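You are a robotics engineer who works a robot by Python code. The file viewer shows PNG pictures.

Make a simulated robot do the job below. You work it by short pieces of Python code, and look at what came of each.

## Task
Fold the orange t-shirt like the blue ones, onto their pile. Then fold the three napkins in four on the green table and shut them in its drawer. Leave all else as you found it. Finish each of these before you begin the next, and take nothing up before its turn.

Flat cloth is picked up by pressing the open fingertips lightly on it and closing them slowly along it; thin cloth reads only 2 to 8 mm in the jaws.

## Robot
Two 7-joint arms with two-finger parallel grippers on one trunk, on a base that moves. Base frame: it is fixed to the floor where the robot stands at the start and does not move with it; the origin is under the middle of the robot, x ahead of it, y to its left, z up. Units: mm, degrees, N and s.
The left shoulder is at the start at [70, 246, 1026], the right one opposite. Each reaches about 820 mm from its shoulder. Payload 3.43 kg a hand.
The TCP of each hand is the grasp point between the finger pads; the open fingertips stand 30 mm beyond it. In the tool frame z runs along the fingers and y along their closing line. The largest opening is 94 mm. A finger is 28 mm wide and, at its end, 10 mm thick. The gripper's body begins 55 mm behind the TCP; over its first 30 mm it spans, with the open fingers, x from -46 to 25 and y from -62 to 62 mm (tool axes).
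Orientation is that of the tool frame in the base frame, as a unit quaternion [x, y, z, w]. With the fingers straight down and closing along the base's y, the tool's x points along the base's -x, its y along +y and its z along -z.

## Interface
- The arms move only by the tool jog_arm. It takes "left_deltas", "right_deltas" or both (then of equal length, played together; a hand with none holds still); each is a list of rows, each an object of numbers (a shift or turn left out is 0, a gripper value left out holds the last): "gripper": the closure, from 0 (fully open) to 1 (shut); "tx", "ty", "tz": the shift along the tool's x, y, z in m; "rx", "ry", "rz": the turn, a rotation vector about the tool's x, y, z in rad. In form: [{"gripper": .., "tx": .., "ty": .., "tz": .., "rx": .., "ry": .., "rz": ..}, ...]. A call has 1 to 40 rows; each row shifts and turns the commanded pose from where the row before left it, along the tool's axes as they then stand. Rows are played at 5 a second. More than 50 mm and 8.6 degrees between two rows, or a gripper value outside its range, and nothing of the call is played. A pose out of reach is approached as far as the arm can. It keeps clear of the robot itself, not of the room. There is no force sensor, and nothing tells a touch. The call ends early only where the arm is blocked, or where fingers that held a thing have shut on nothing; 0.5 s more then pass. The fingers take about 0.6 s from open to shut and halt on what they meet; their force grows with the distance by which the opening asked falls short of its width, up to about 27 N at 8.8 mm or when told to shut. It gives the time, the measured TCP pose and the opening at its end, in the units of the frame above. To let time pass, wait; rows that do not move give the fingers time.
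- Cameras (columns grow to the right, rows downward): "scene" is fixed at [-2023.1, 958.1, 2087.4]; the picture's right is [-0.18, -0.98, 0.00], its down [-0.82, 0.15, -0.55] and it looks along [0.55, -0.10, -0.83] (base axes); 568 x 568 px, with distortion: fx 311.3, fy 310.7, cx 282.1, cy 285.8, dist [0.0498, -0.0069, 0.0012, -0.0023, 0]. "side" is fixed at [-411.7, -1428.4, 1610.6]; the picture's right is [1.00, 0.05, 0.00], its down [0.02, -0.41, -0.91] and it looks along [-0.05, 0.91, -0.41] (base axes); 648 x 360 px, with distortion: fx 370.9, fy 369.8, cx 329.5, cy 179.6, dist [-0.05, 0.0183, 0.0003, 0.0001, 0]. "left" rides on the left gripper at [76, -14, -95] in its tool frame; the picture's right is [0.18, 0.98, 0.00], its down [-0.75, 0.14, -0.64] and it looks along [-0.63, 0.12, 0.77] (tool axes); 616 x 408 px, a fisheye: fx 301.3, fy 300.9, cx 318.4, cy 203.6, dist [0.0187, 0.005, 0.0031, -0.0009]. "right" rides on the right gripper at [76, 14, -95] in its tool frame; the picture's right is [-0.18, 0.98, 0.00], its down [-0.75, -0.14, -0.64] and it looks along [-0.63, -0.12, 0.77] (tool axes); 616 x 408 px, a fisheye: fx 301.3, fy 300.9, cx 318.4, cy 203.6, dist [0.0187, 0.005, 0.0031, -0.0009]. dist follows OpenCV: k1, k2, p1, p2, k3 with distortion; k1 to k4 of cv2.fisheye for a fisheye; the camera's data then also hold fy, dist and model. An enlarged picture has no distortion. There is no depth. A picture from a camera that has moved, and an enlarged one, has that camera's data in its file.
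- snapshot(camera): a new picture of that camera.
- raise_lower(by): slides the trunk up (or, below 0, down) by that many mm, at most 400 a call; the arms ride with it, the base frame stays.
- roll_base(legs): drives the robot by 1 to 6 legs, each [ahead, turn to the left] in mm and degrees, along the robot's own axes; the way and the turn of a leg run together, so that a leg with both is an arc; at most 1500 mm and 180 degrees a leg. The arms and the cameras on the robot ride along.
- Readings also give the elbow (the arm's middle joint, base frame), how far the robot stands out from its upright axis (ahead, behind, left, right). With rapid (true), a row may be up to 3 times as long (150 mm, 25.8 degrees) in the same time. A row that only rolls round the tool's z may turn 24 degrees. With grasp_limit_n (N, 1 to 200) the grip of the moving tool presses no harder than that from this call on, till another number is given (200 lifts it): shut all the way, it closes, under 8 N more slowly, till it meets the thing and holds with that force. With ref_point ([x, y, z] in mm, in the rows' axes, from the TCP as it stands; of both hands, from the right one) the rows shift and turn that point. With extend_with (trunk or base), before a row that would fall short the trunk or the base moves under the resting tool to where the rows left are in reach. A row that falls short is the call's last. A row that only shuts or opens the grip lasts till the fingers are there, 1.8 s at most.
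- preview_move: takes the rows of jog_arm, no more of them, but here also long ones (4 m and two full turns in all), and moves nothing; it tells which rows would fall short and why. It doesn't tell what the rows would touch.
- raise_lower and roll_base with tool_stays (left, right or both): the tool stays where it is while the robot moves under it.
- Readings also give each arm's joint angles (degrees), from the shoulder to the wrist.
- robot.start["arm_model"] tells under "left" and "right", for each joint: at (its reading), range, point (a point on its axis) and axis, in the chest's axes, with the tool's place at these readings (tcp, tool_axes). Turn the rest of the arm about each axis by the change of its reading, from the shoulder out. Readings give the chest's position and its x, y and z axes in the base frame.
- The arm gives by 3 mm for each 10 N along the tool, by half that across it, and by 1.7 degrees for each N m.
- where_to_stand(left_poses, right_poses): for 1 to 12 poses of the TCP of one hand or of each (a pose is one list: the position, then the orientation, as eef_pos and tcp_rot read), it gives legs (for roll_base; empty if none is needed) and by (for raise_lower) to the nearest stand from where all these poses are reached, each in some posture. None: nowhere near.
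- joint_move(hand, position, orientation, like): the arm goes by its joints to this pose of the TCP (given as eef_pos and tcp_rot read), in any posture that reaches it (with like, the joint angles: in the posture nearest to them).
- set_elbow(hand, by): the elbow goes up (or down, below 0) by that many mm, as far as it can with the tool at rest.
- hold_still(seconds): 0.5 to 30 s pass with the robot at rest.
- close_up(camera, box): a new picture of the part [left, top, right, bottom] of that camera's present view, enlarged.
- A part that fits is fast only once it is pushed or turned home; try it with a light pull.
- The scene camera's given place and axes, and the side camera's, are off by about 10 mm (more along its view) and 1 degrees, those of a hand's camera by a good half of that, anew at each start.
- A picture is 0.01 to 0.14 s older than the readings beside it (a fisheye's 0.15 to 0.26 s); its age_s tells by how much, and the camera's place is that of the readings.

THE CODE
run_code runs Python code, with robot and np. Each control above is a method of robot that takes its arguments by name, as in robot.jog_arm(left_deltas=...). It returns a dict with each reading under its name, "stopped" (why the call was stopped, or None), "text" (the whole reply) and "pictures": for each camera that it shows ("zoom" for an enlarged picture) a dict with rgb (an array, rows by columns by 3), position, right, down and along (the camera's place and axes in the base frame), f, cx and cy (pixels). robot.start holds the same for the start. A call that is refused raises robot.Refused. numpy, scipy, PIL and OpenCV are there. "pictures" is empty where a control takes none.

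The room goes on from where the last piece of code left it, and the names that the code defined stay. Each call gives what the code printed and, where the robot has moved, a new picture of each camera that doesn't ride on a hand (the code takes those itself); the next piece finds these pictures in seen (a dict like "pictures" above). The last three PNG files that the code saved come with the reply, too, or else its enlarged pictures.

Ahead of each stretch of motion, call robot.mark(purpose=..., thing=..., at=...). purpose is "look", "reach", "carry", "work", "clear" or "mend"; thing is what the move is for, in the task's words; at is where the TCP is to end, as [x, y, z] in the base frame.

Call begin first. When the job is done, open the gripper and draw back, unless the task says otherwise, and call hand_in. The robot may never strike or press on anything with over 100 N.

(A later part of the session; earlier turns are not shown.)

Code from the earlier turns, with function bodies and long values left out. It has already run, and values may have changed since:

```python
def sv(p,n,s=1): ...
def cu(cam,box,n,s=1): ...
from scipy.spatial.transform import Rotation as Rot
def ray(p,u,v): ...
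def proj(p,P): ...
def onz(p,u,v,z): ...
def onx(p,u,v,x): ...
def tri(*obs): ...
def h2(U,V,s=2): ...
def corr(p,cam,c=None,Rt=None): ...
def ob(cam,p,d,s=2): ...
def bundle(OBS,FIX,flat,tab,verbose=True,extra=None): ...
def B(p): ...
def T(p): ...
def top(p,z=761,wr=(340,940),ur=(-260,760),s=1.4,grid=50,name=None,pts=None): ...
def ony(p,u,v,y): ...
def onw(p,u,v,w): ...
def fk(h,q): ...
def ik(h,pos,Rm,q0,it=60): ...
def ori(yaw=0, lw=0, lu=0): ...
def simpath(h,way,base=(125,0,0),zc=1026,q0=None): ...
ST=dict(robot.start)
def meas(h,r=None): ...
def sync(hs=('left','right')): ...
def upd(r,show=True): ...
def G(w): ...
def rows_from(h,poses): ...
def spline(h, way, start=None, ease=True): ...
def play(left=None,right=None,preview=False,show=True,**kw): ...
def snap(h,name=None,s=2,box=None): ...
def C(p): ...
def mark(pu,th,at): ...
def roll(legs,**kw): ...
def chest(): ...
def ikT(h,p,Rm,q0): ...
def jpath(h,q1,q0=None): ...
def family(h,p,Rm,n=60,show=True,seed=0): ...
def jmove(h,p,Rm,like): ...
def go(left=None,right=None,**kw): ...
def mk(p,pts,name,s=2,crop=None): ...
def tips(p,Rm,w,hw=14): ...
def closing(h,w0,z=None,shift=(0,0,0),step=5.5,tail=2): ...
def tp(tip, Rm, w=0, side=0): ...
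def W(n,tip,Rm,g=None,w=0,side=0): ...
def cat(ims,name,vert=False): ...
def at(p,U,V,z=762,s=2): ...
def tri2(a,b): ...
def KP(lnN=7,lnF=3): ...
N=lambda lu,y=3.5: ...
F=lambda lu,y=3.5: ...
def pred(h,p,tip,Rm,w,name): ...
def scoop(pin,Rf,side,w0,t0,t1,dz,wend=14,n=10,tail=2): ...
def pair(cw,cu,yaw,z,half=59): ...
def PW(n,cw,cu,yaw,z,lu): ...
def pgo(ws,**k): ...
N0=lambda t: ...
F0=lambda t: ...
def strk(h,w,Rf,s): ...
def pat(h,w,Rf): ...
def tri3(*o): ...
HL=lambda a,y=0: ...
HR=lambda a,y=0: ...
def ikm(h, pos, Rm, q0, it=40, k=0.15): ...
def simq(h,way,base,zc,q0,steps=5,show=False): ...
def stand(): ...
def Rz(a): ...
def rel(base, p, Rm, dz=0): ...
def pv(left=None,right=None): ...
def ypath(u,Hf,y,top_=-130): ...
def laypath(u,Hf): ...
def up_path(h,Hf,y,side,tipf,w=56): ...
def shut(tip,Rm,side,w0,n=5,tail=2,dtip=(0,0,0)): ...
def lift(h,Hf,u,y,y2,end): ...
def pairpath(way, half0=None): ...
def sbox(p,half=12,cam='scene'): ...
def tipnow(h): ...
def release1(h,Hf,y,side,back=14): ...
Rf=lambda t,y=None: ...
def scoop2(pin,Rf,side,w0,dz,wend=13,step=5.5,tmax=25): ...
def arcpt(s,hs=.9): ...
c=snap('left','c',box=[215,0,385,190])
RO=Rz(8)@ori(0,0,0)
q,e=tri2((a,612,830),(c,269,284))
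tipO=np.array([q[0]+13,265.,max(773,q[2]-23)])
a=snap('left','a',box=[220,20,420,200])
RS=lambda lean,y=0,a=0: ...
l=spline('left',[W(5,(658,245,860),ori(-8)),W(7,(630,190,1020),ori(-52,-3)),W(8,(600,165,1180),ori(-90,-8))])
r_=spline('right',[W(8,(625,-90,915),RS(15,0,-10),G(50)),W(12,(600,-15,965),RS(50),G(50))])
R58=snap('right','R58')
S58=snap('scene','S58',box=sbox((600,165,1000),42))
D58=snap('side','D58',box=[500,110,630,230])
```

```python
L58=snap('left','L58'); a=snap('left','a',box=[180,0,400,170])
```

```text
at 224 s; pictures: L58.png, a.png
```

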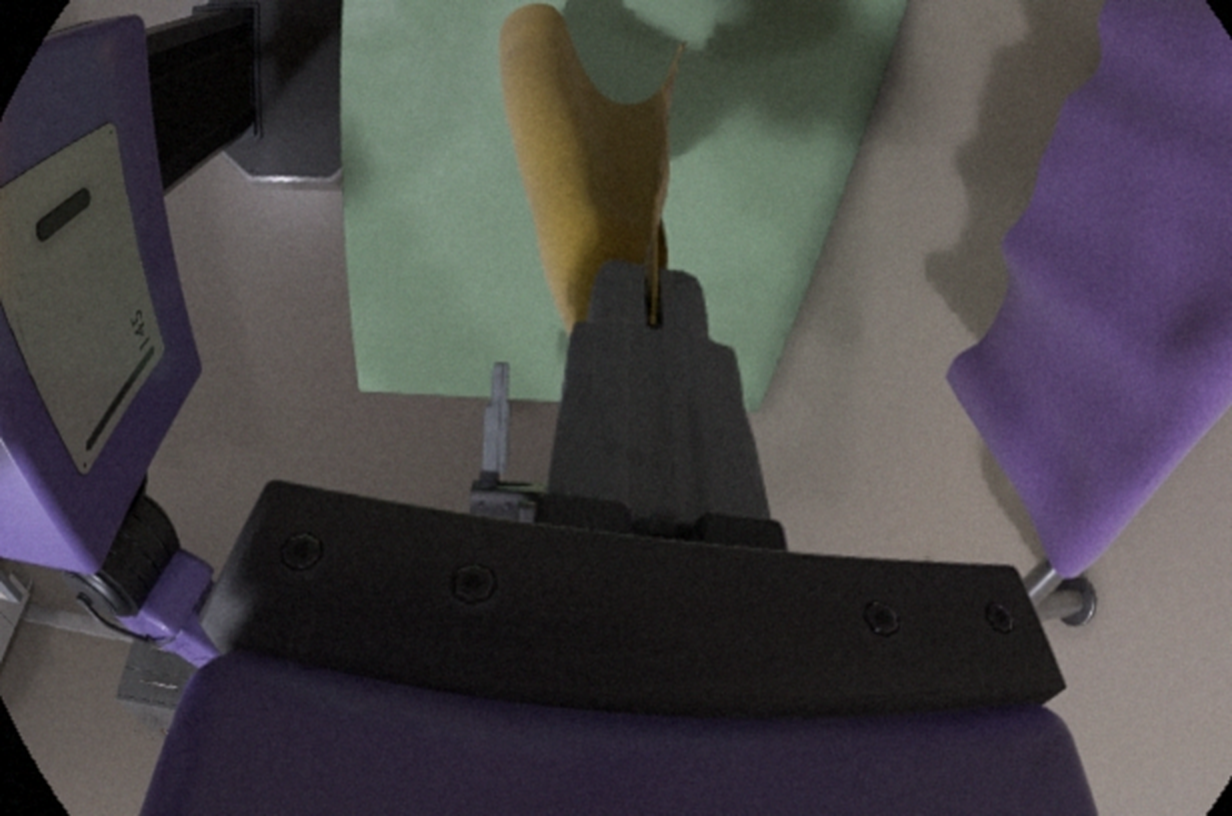

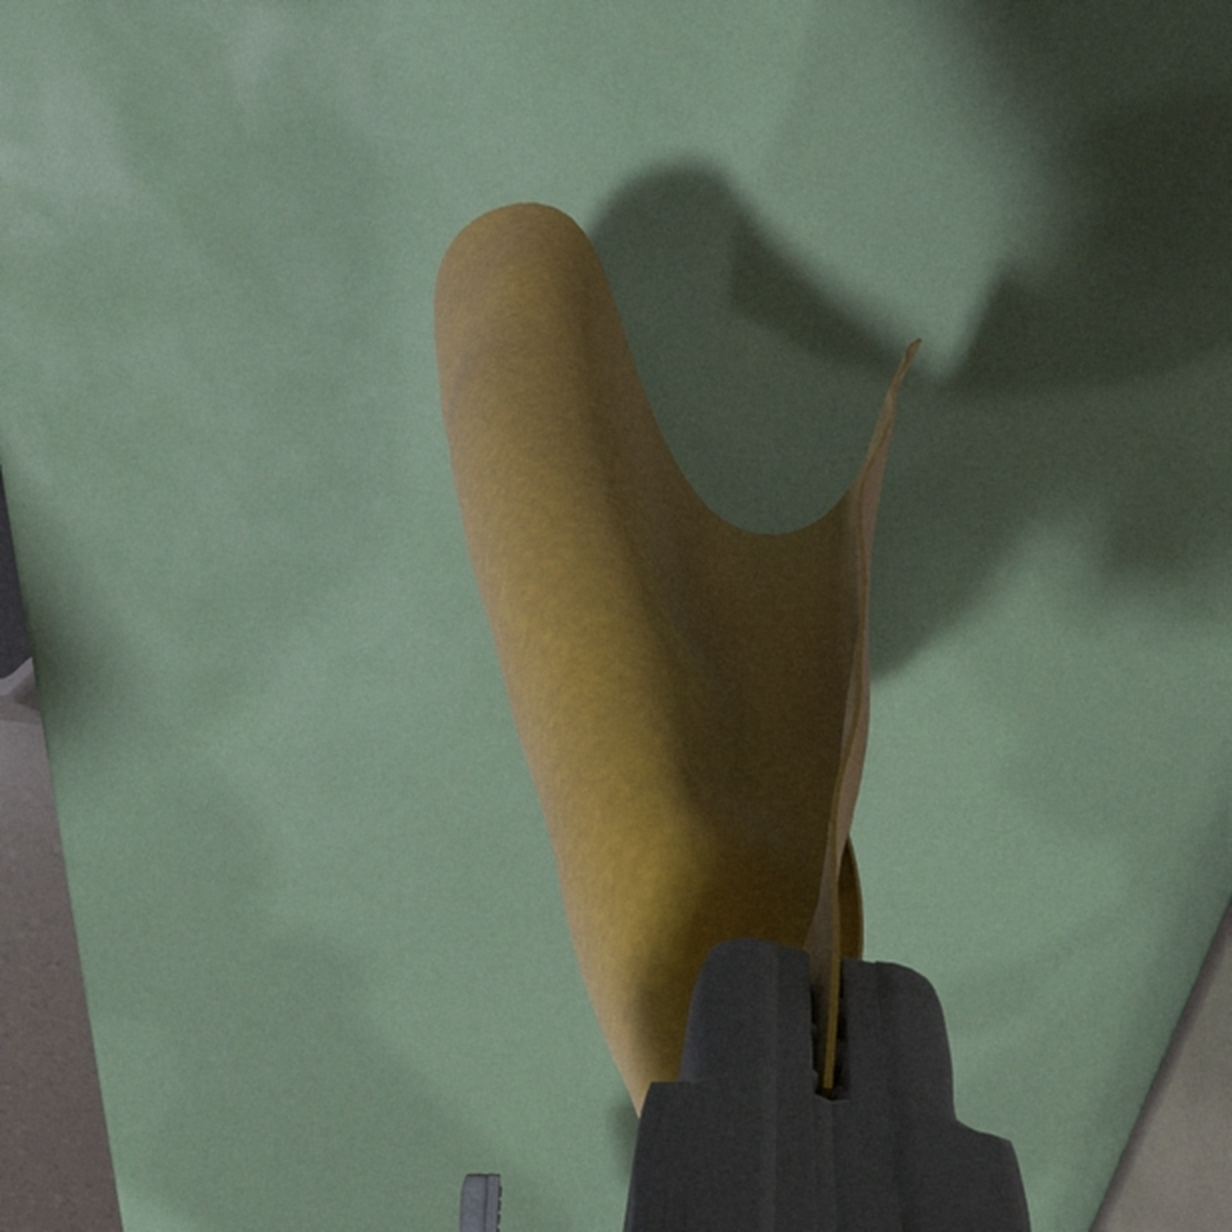

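```python
a58=a
b=snap('right','b',box=[240,110,340,220]); c=snap('side','c',box=[540,135,600,190])
print(tri2((R58,543,345),(D58,667,378)), tri2((a58,920,340),(S58,453,673)))
```

```text
(array([648.1,  86.3, 949.9]), [7.3, 7.3]) (array([654.8, 210.3, 934.4]), [0.9, 0.9])
at 224 s; pictures: b.png, c.png
```

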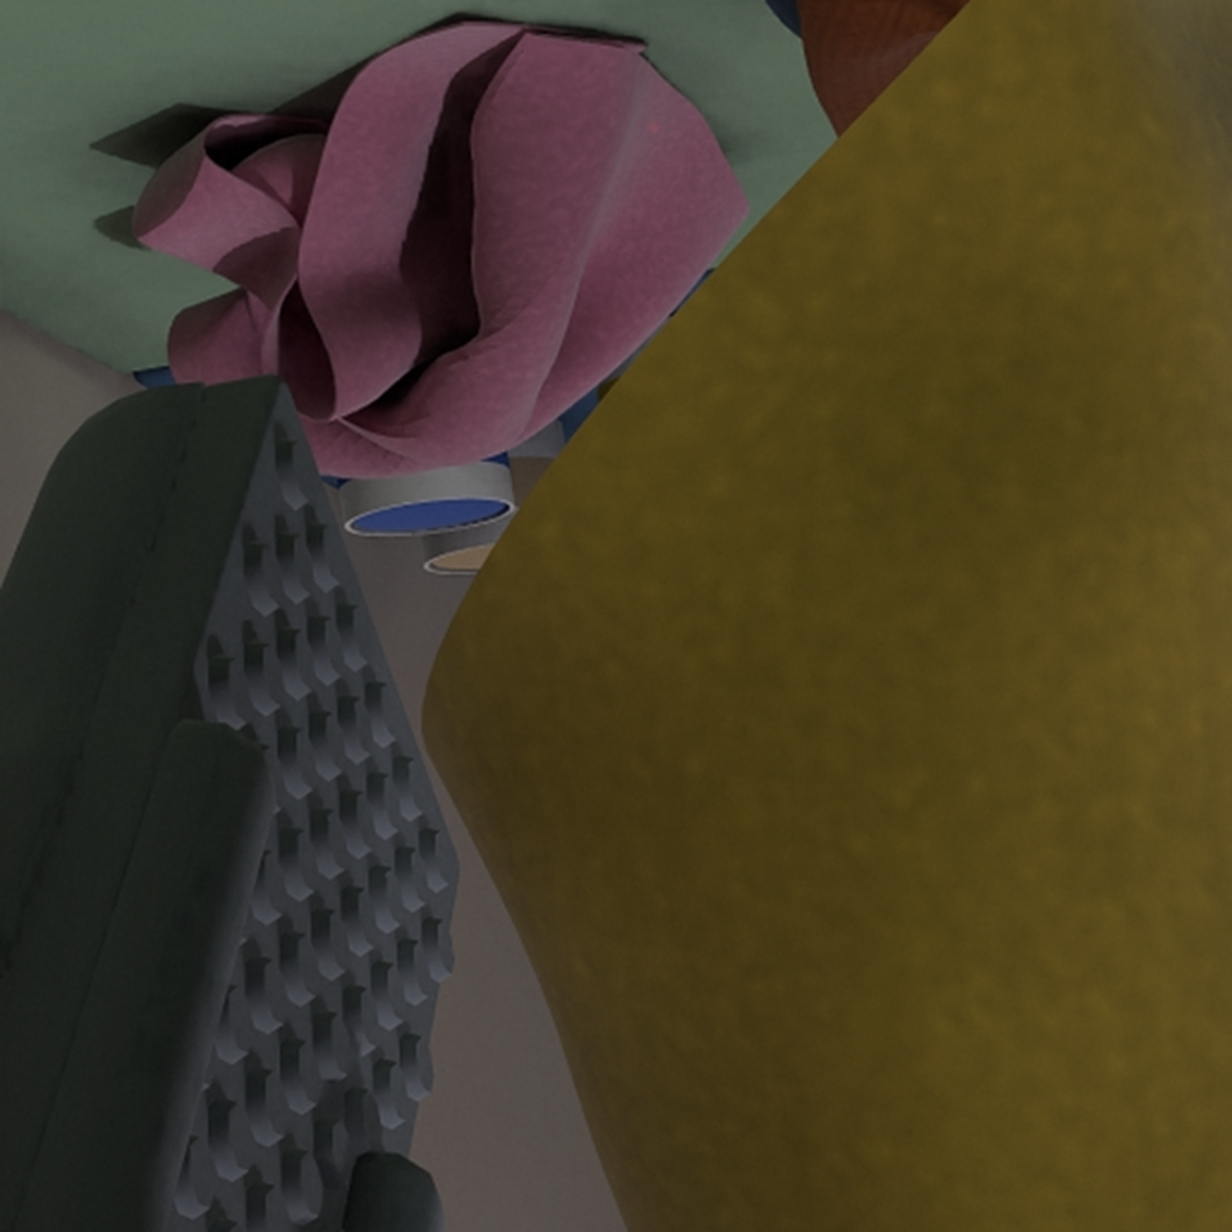

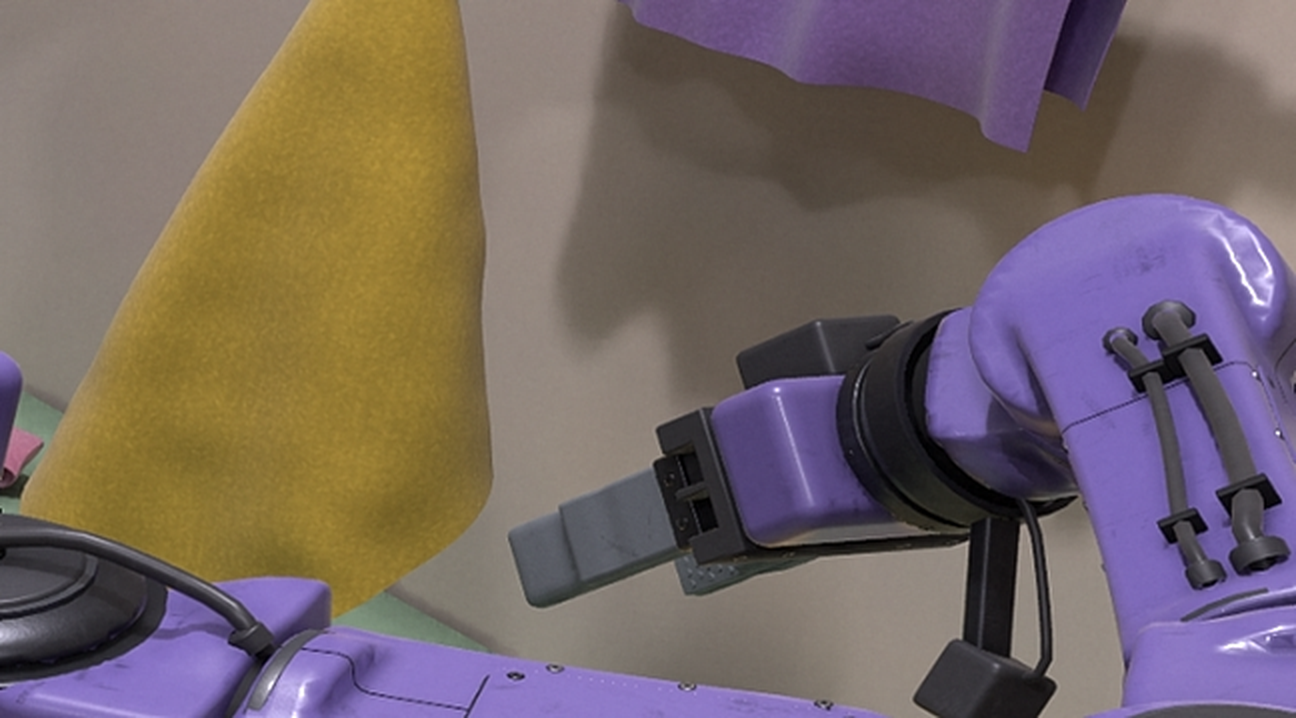

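```python
LS=lambda lean,roll=0,y=0:Rz(y)@ori(90,0,lean)@Rot.from_rotvec([0,0,np.radians(roll)]).as_matrix()
for sg in(1,-1):
    way=[(tp((600,165,1180),ori(-90+sg*a_,-5)),ori(-90+sg*a_,-5)) for a_ in(55,110,160)]
    way+=[(tp(p,Rm),Rm) for p,Rm in[((600,200,1120),LS(35)),((560,150,1030),LS(55)),((720,150,880),LS(50)),((580,150,770),ori(0,0,35))]]
    print(sg); simq('left',way,stand(),1024,ST['left_joint angles'],steps=6,show=True)
    print(pv([(p,Rm,None) for p,Rm in way])['text'][:300])
print(LS(55).round(2), ori(0,0,35).round(2))
```

```text
1
left [ 597.  165. 1210.] err 0.2 [ 149.   24.   69.   73.    9. -139.   66.] marg 21.0 1 elbow [ 369.  383. 1255.] wrist [ 581.  165. 1399.]
left [ 597.  165. 1210.] err 0.2 [ 151.   24.   67.   73.    9. -137.  119.] marg 19.0 1 elbow [ 365.  381. 1259.] wrist [ 581.  165. 1399.]
left [ 597.  165. 1210.] err 0.2 [ 159.   19.   53.   73.   13. -128.  157.] marg 11.0 1 elbow [ 336.  362. 1281.] wrist [ 581.  165. 1399.]
left [ 600.  217. 1145.] err 0.0 [155.  49.  51.  93.   7. -99. 157.] marg 15.0 7 elbow [ 325.  493. 1204.] wrist [ 600.  326. 1300.]
left [ 560.  175. 1047.] err 0.2 [139.  70.  60. 119.  -9. -68. 146.] marg 25.0 4 elbow [ 314.  553. 1106.] wrist [ 560.  330. 1156.]
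left [720. 173. 899.] err 0.0 [111.  46.  59.  85.  -5. -65. 120.] marg 52.0 7 elbow [ 432.  477. 1090.] wrist [ 720.  318. 1022.]
left [580. 167. 795.] err 0.1 [104.  61.  62. 119. -52. -53.  57.] marg 25.0 4 elbow [ 383.  529. 1050.] wrist [580. 276. 950.]
every row is in reach
-1
left [ 597.  165. 1210.] err 0.2 [ 147.   25.   72.   73.    8. -141.  -41.] marg 23.0 1 elbow [ 375.  385. 1250.] wrist [ 581.  165. 1399.]
left [ 597.  165. 1210.] err 0.2 [ 147.   25.   73.   73.    8. -141.  -96.] marg 23.0 6 elbow [ 376.  385. 1250.] wrist [ 581.  165. 1399.]
left [ 597.  165. 1210.] err 0.2 [ 145.   26.   77.   73.    8. -144. -142.] marg 20.0 6 elbow [ 384.  388. 1243.] wrist [ 581.  165. 1399.]
left [ 600.  217. 1145.] err 0.2 [  95.   48.  132.   93.  -11. -134. -158.] marg 14.0 7 elbow [ 429.  488. 1061.] wrist [ 600.  326. 1300.]
left [ 560.  175. 1047.] err 32.7 [  68.   55.  144.  117.  -30. -102. -168.] marg 3.0 3 elbow [398. 515. 978.] wrist [ 562.  306. 1183.]
left [720. 173. 899.] err 72.5 [  60.   29.  145.   84.  -46. -128. -169.] marg 2.0 3 elbow [459. 412. 914.] wrist [ 721.  276. 1072.]
left [580. 167. 795.] err 197.6 [  39.   31.  146.  134.  -36. -163. -169.] marg 1.0 3 elbow [401. 422. 839.] wrist [ 500.  188. 1060.]
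left hand would fall short: row 5, 6, 7 (row 5: joint 3, 7 at its end (1 is at the shoulder); short by 34.0 mm and 6.0 degrees; another posture of the arm reaches the last pose; with extend_with the robot looks for a place from which the rows are in reach)
[[-0.  -1.   0. ]
 [-0.6  0.  -0.8]
 [ 0.8 -0.  -0.6]] [[-1.   0.   0. ]
 [ 0.   0.8 -0.6]
 [ 0.  -0.6 -0.8]]
at 224 s; pictures: scene, side
```

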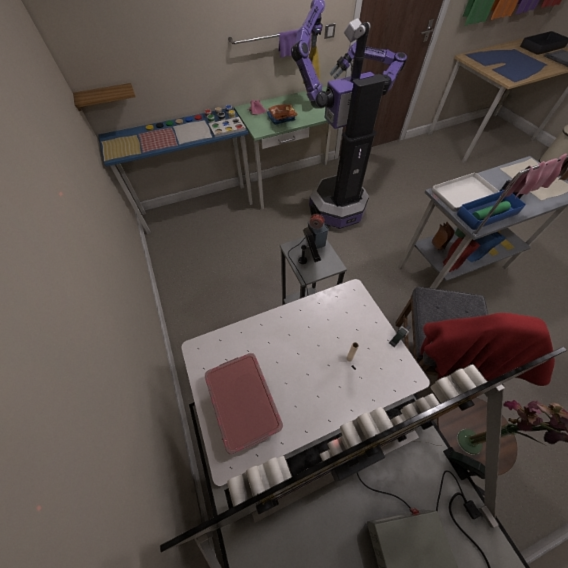

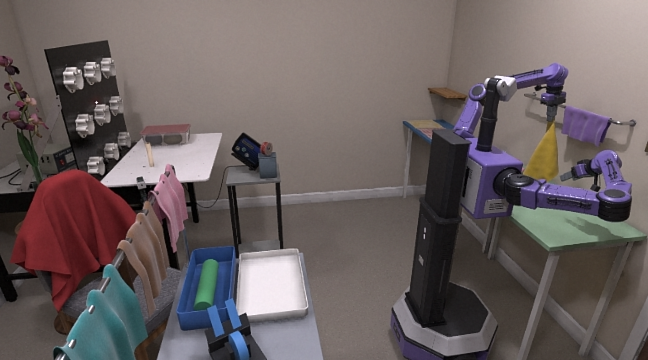

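```python
mark('mend','yellow napkin',(695,140,1190))
l=spline('left',[W(7,(635,158,1174),ori(-40,-8)),W(7,(672,148,1167),ori(15,-9)),W(8,(700,140,1162),ori(70,-10))])
r_=spline('right',[W(10,(590,5,955),RS(60,-20),G(48)),W(12,(582,60,938),RS(70,-40),G(46))])
play(l,r_,preview=True); go(l,r_)
```

```text
left_deltas 22 rows, max 6.2 7.9
right_deltas 22 rows, max 6.8 2.2
every row is in reach
t 228.5 stopped None base [145.   45.1] -0.8 chest z 1023.7
  left [ 695.3  138.2 1191.3] err [ 0.5 -1.8 -0.2] 0.3 w 1.9 q [155, -6, 20, 51, 31, -115, 128] elb [ 363.  249. 1272.]
  right [563.4  38.4 948.6] err [-0.5  0.   0.3] 0.3 w 47.4 q [91, 56, 87, 142, -139, -45, 79] elb [ 393. -429. 1026.]
at 229 s; pictures: scene, side
```

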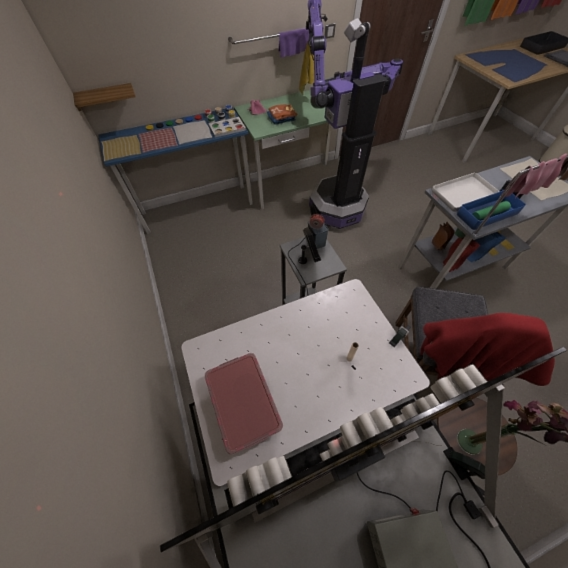

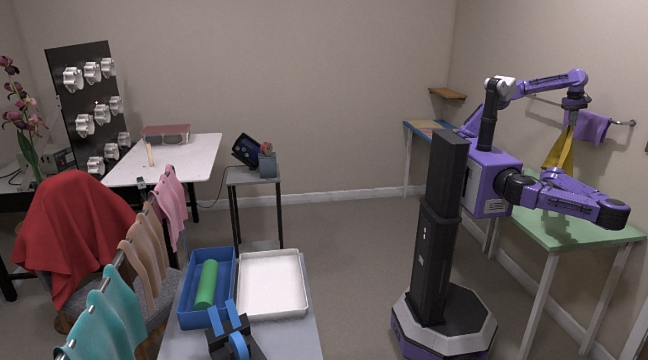

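```python
R59=snap('right','R59'); L59=snap('left','L59'); D59=snap('side','D59',box=[520,110,620,220])
```

```text
at 231 s; pictures: R59.png, L59.png, D59.png
```

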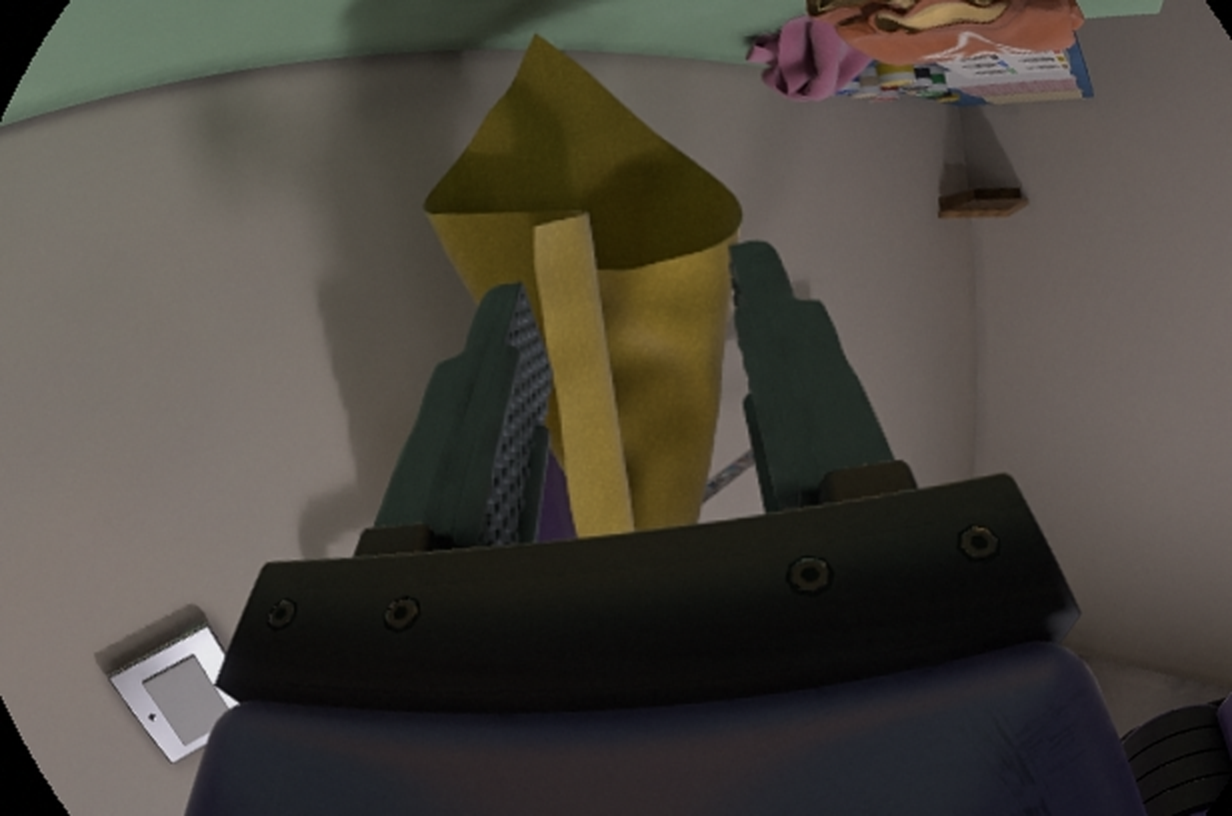

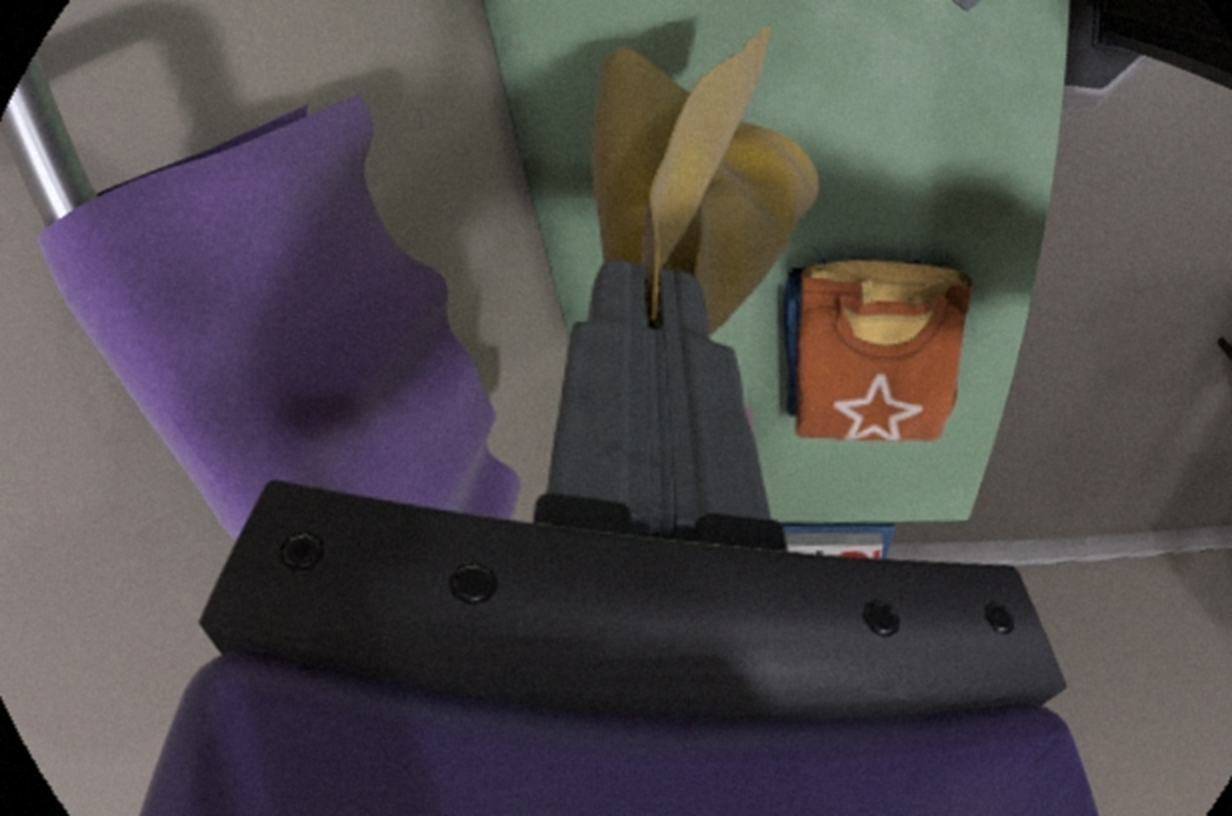

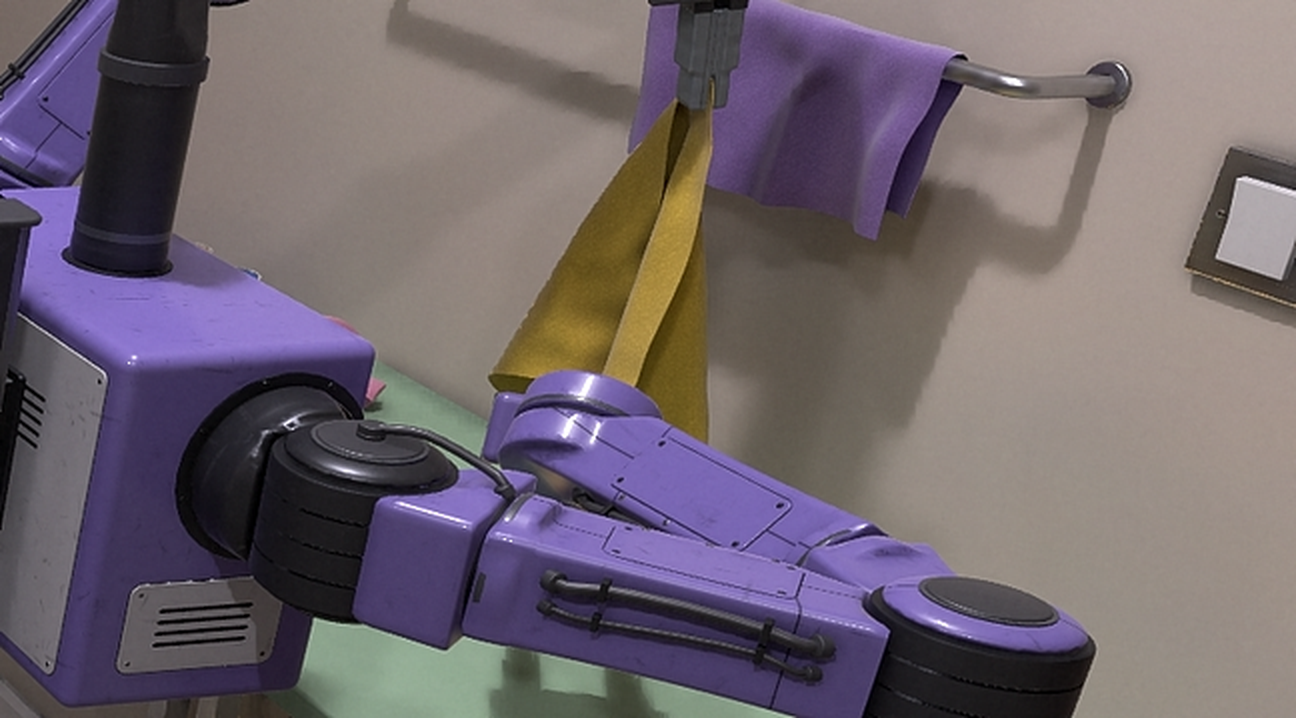

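```python
a=snap('right','a',box=[205,70,385,170]); b=snap('left','b',box=[285,0,425,140]); S59=snap('scene','S59',box=sbox((680,140,960),25))
print(tri2((R59,588,213),(L59,770,28)),tri2((R59,535,228),(L59,760,28)),tri2((R59,425,208),(L59,620,48)),tri2((R59,742,215),(L59,818,185)))
```

```text
(array([656.4, 103.9, 912.9]), [9.7, 9.7]) (array([667.7,  97.2, 915.1]), [1.3, 1.3]) (array([755.8, 100.3, 893.6]), [0.6, 0.6]) (array([639.7, 192.9, 926.7]), [1.9, 1.9])
at 231 s; pictures: a.png, b.png, S59.png
```

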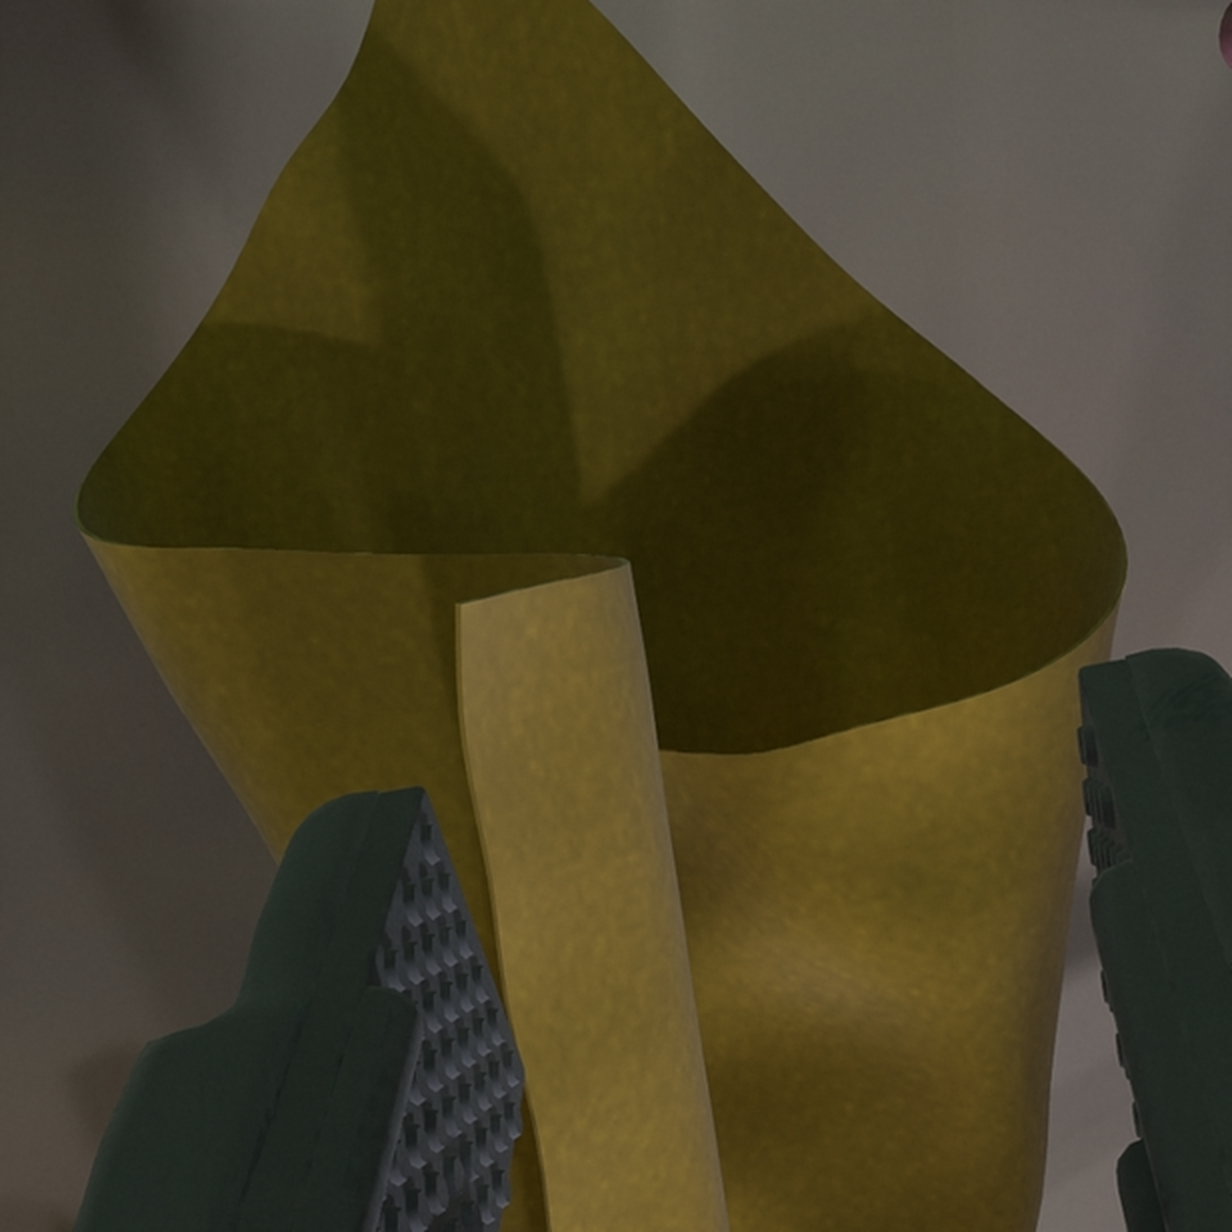

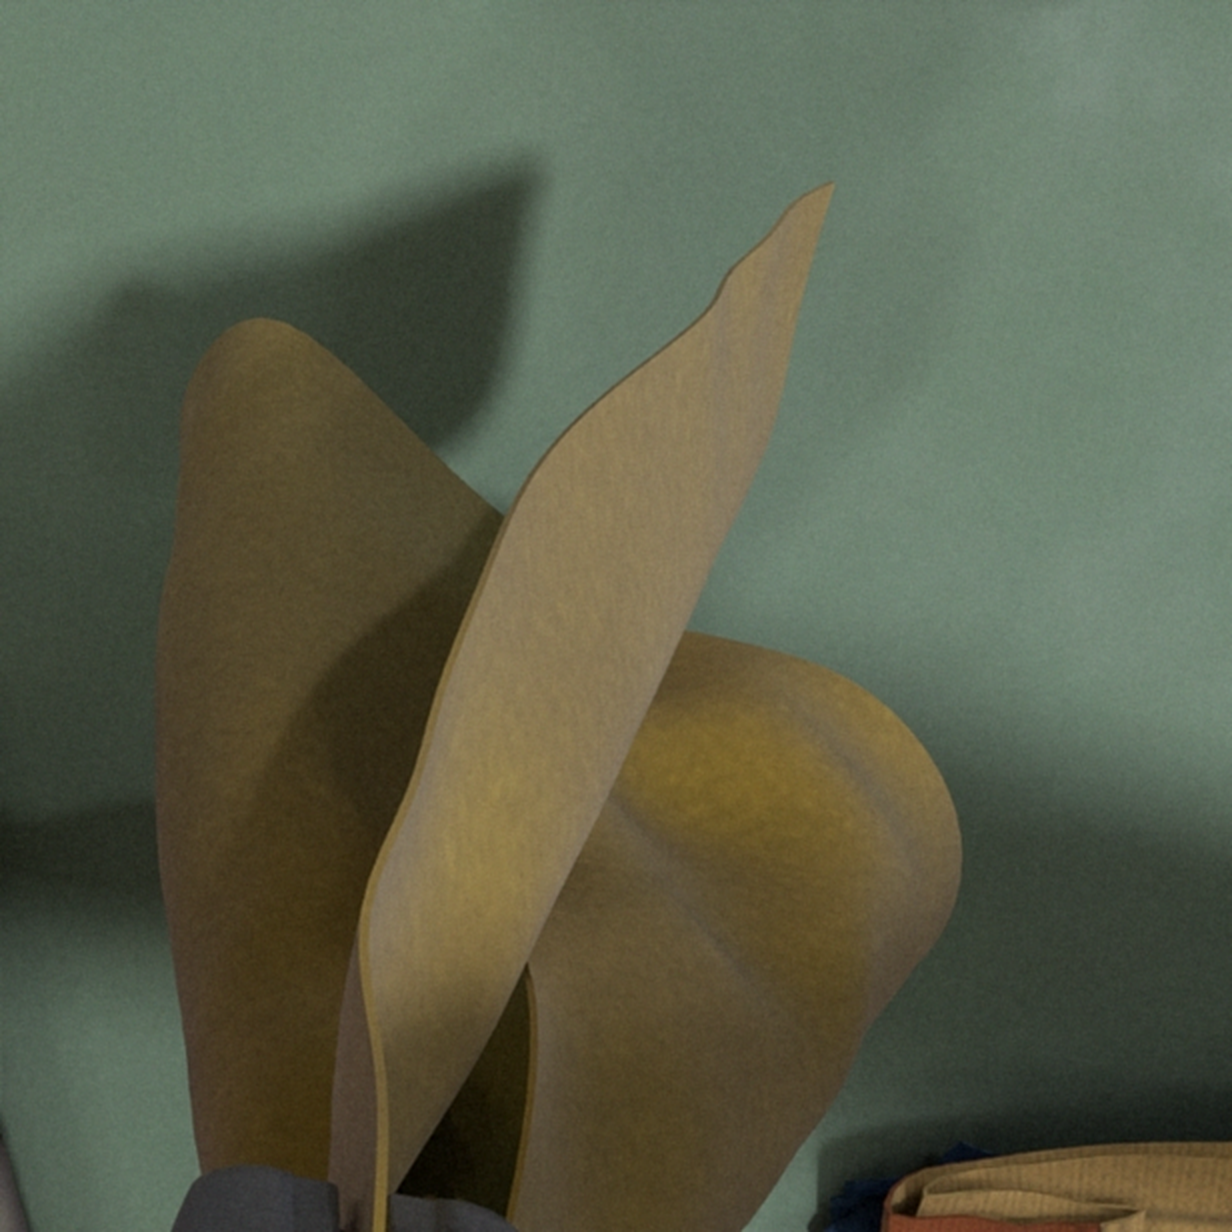

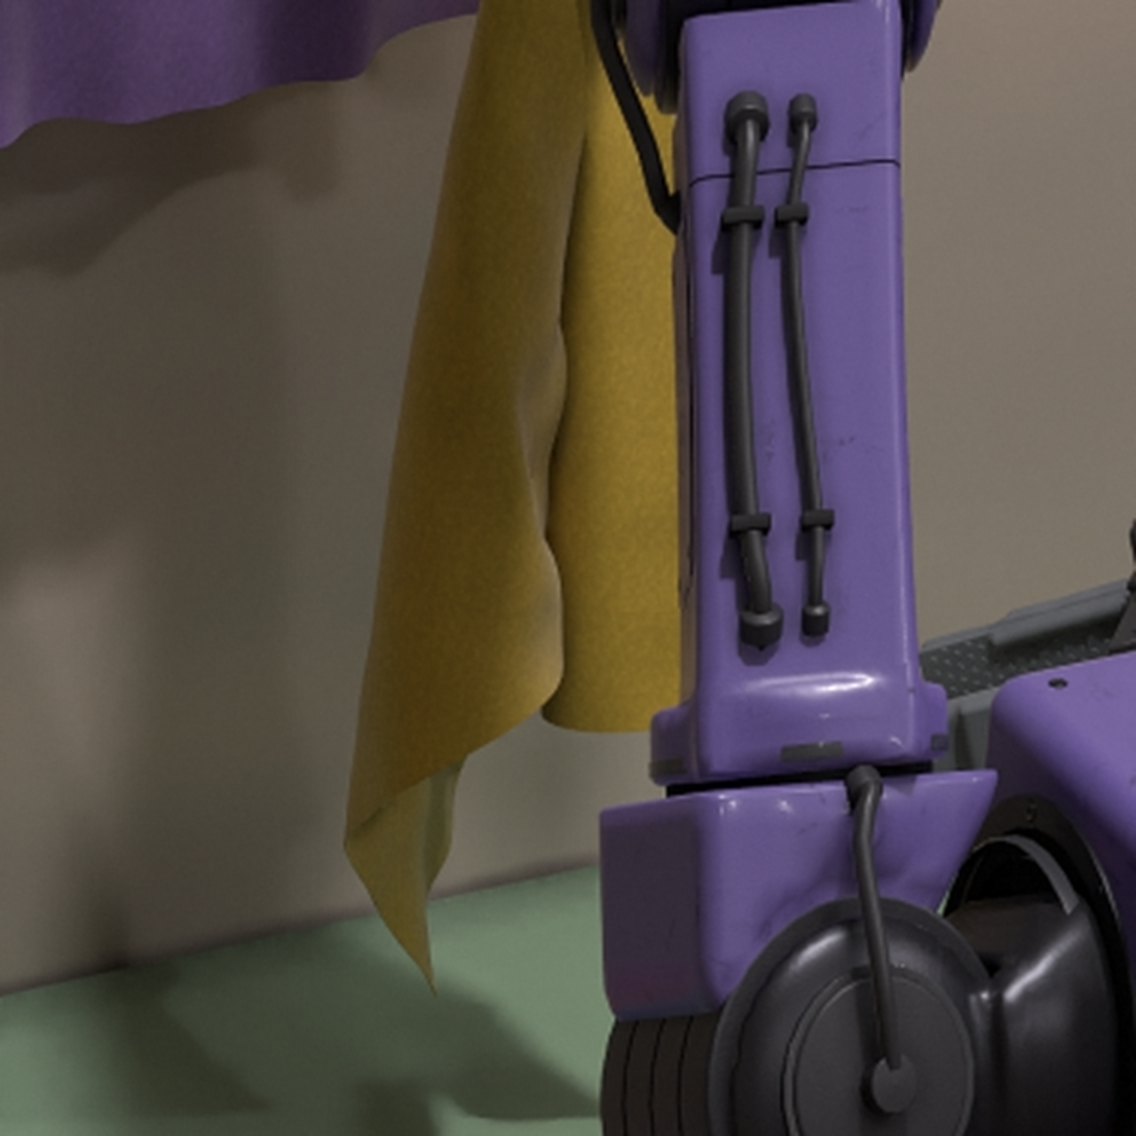

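```python
Bc,e=tri2((a,457,603),(b,833,182)); print(Bc,e); print(tri2((a,630,562),(S59,548,715)))
hd=62; RB=RS(75,hd-90); ax=RB[:,2]; up=-RB[:,0]; print(ax,up)
tipB=Bc+ax*22+up*16; print(tipB)
mark('mend','yellow napkin',tp(tipB,RB))
r_=spline('right',[W(5,tipB-ax*45,RB,G(40)),W(4,tipB,RB,G(40))])
go(None,r_); a=snap('right','a',box=[205,60,405,220]); b=snap('left','b',box=[285,0,425,140])
```

```text
[662.   95.1 914.7] [0.5, 0.5]
(array([686.9, 144.4, 914.5]), [0.0, 0.0])
[ 0.5  0.9 -0.3] [0.1 0.2 1. ]
[673.9 117.5 924.5]
t 233.4 stopped None base [145.   45.1] -0.8 chest z 1023.7
  left [ 695.3  138.4 1191.3] err [ 0.6 -1.6 -0.2] 0.3 w 1.9 q [155, -6, 20, 51, 31, -115, 128] elb [ 363.  249. 1272.]
  right [660.2  92.4 932.6] err [-0.2  0.5  0.4] 0.1 w 41.3 q [91, 42, 82, 115, -140, -15, 56] elb [ 443. -377. 1023.]
at 233 s; pictures: scene, side, a.png, b.png
```

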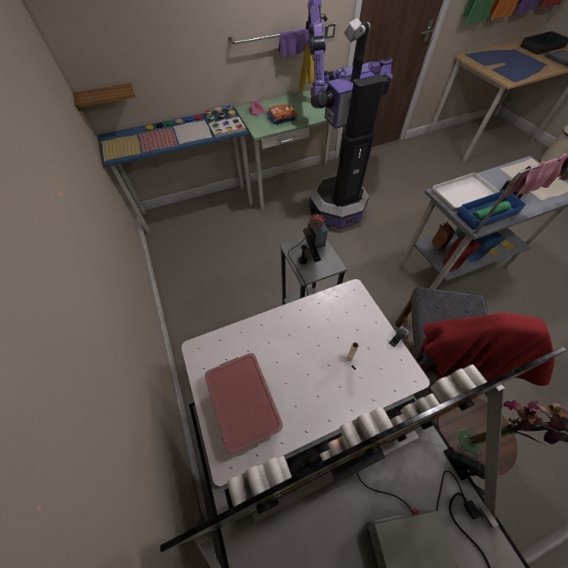

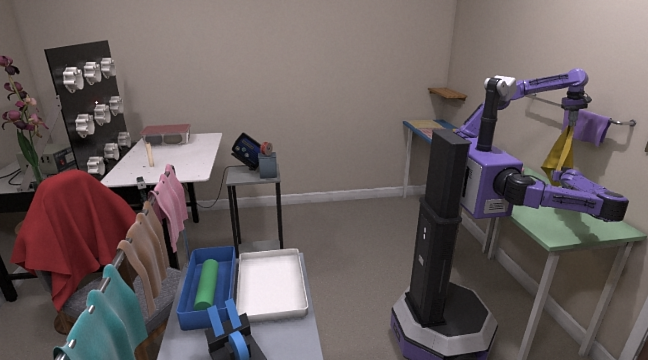

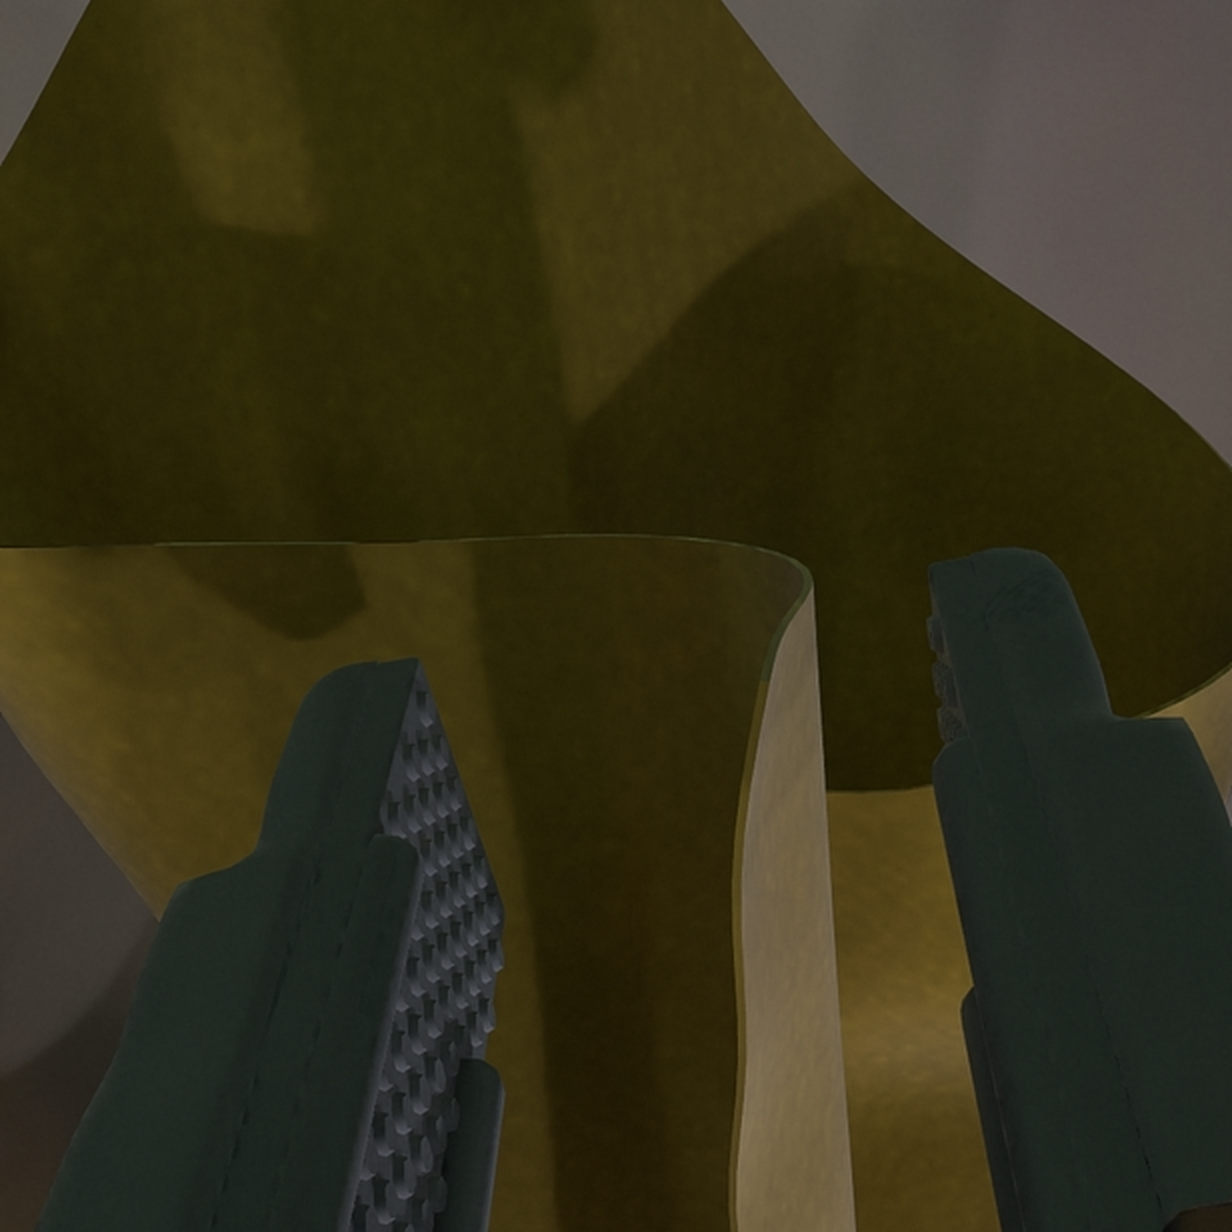

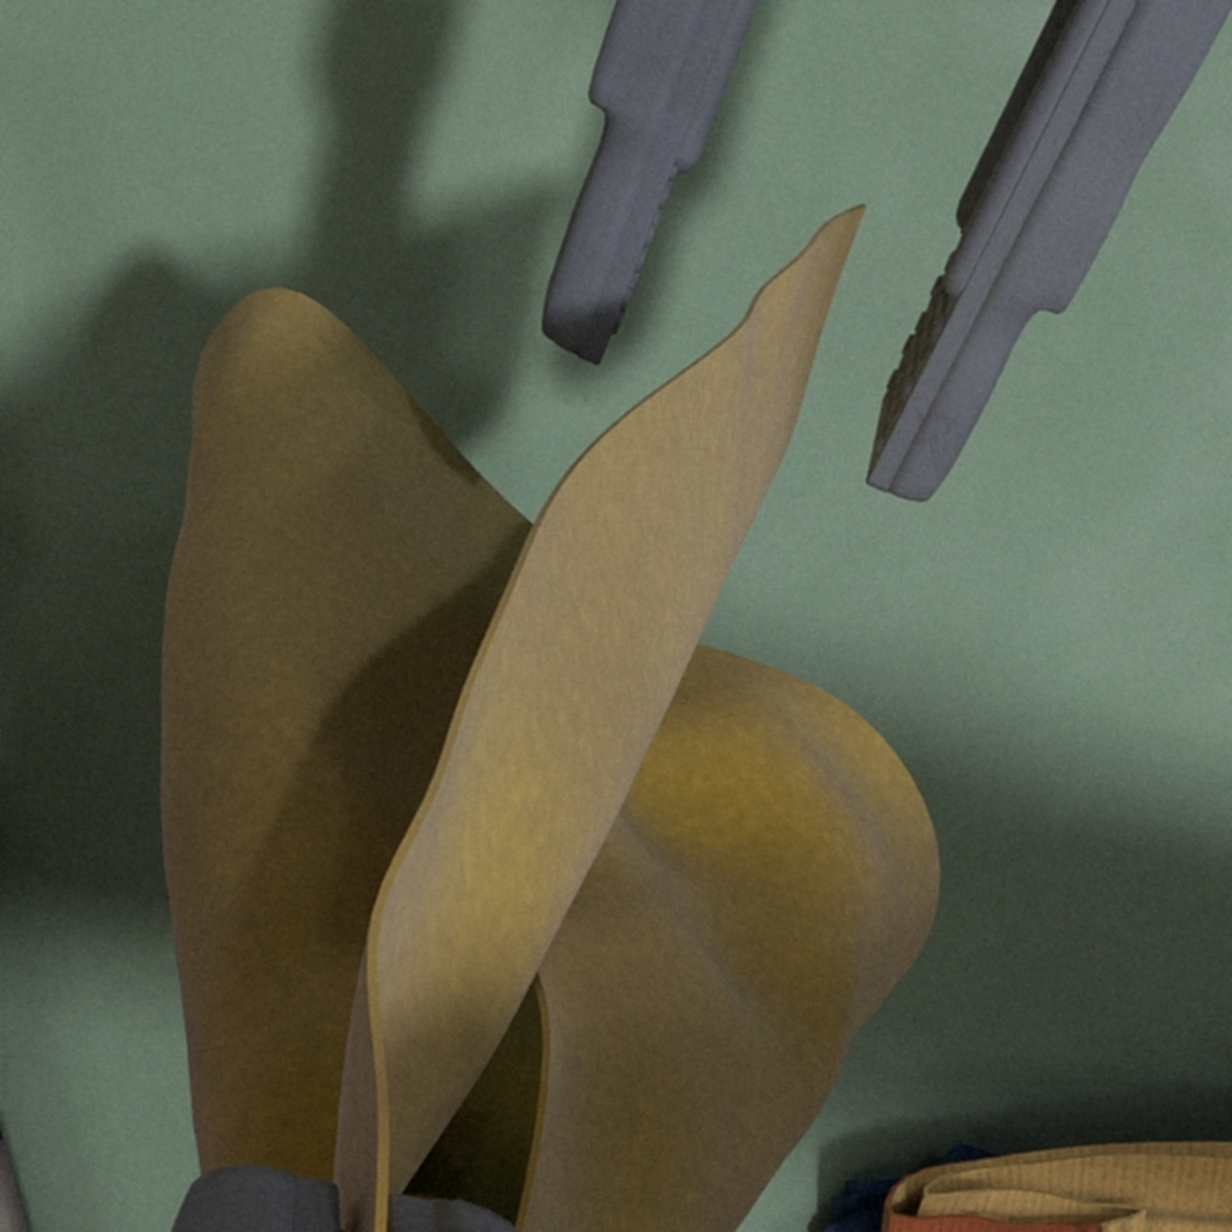

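```python
tipB2=tipB+RB[:,1]*0
c0=tipnow('right'); side_dir=RB[:,1]*(1 if RB[:,1]@np.array([-1,.5,0])>0 else -1)
r_=[(tp(c0+side_dir*4*i/4,RB),RB,G(40*(1-i/4))) for i in range(1,5)]; r_.append(r_[-1])
go(None,r_); a=snap('right','a',box=[255,85,375,185])
```

```text
t 234.5 stopped None base [145.   45.1] -0.8 chest z 1023.7
  left [ 695.3  138.4 1191.3] err [ 0.5 -1.6 -0.2] 0.3 w 1.9 q [155, -6, 20, 51, 31, -115, 128] elb [ 363.  249. 1272.]
  right [656.1  94.  932.3] err [-0.7  0.2  0.1] 0.1 w 1.9 q [90, 42, 83, 115, -140, -16, 57] elb [ 443. -377. 1020.]
at 235 s; pictures: scene, side, a.png
```

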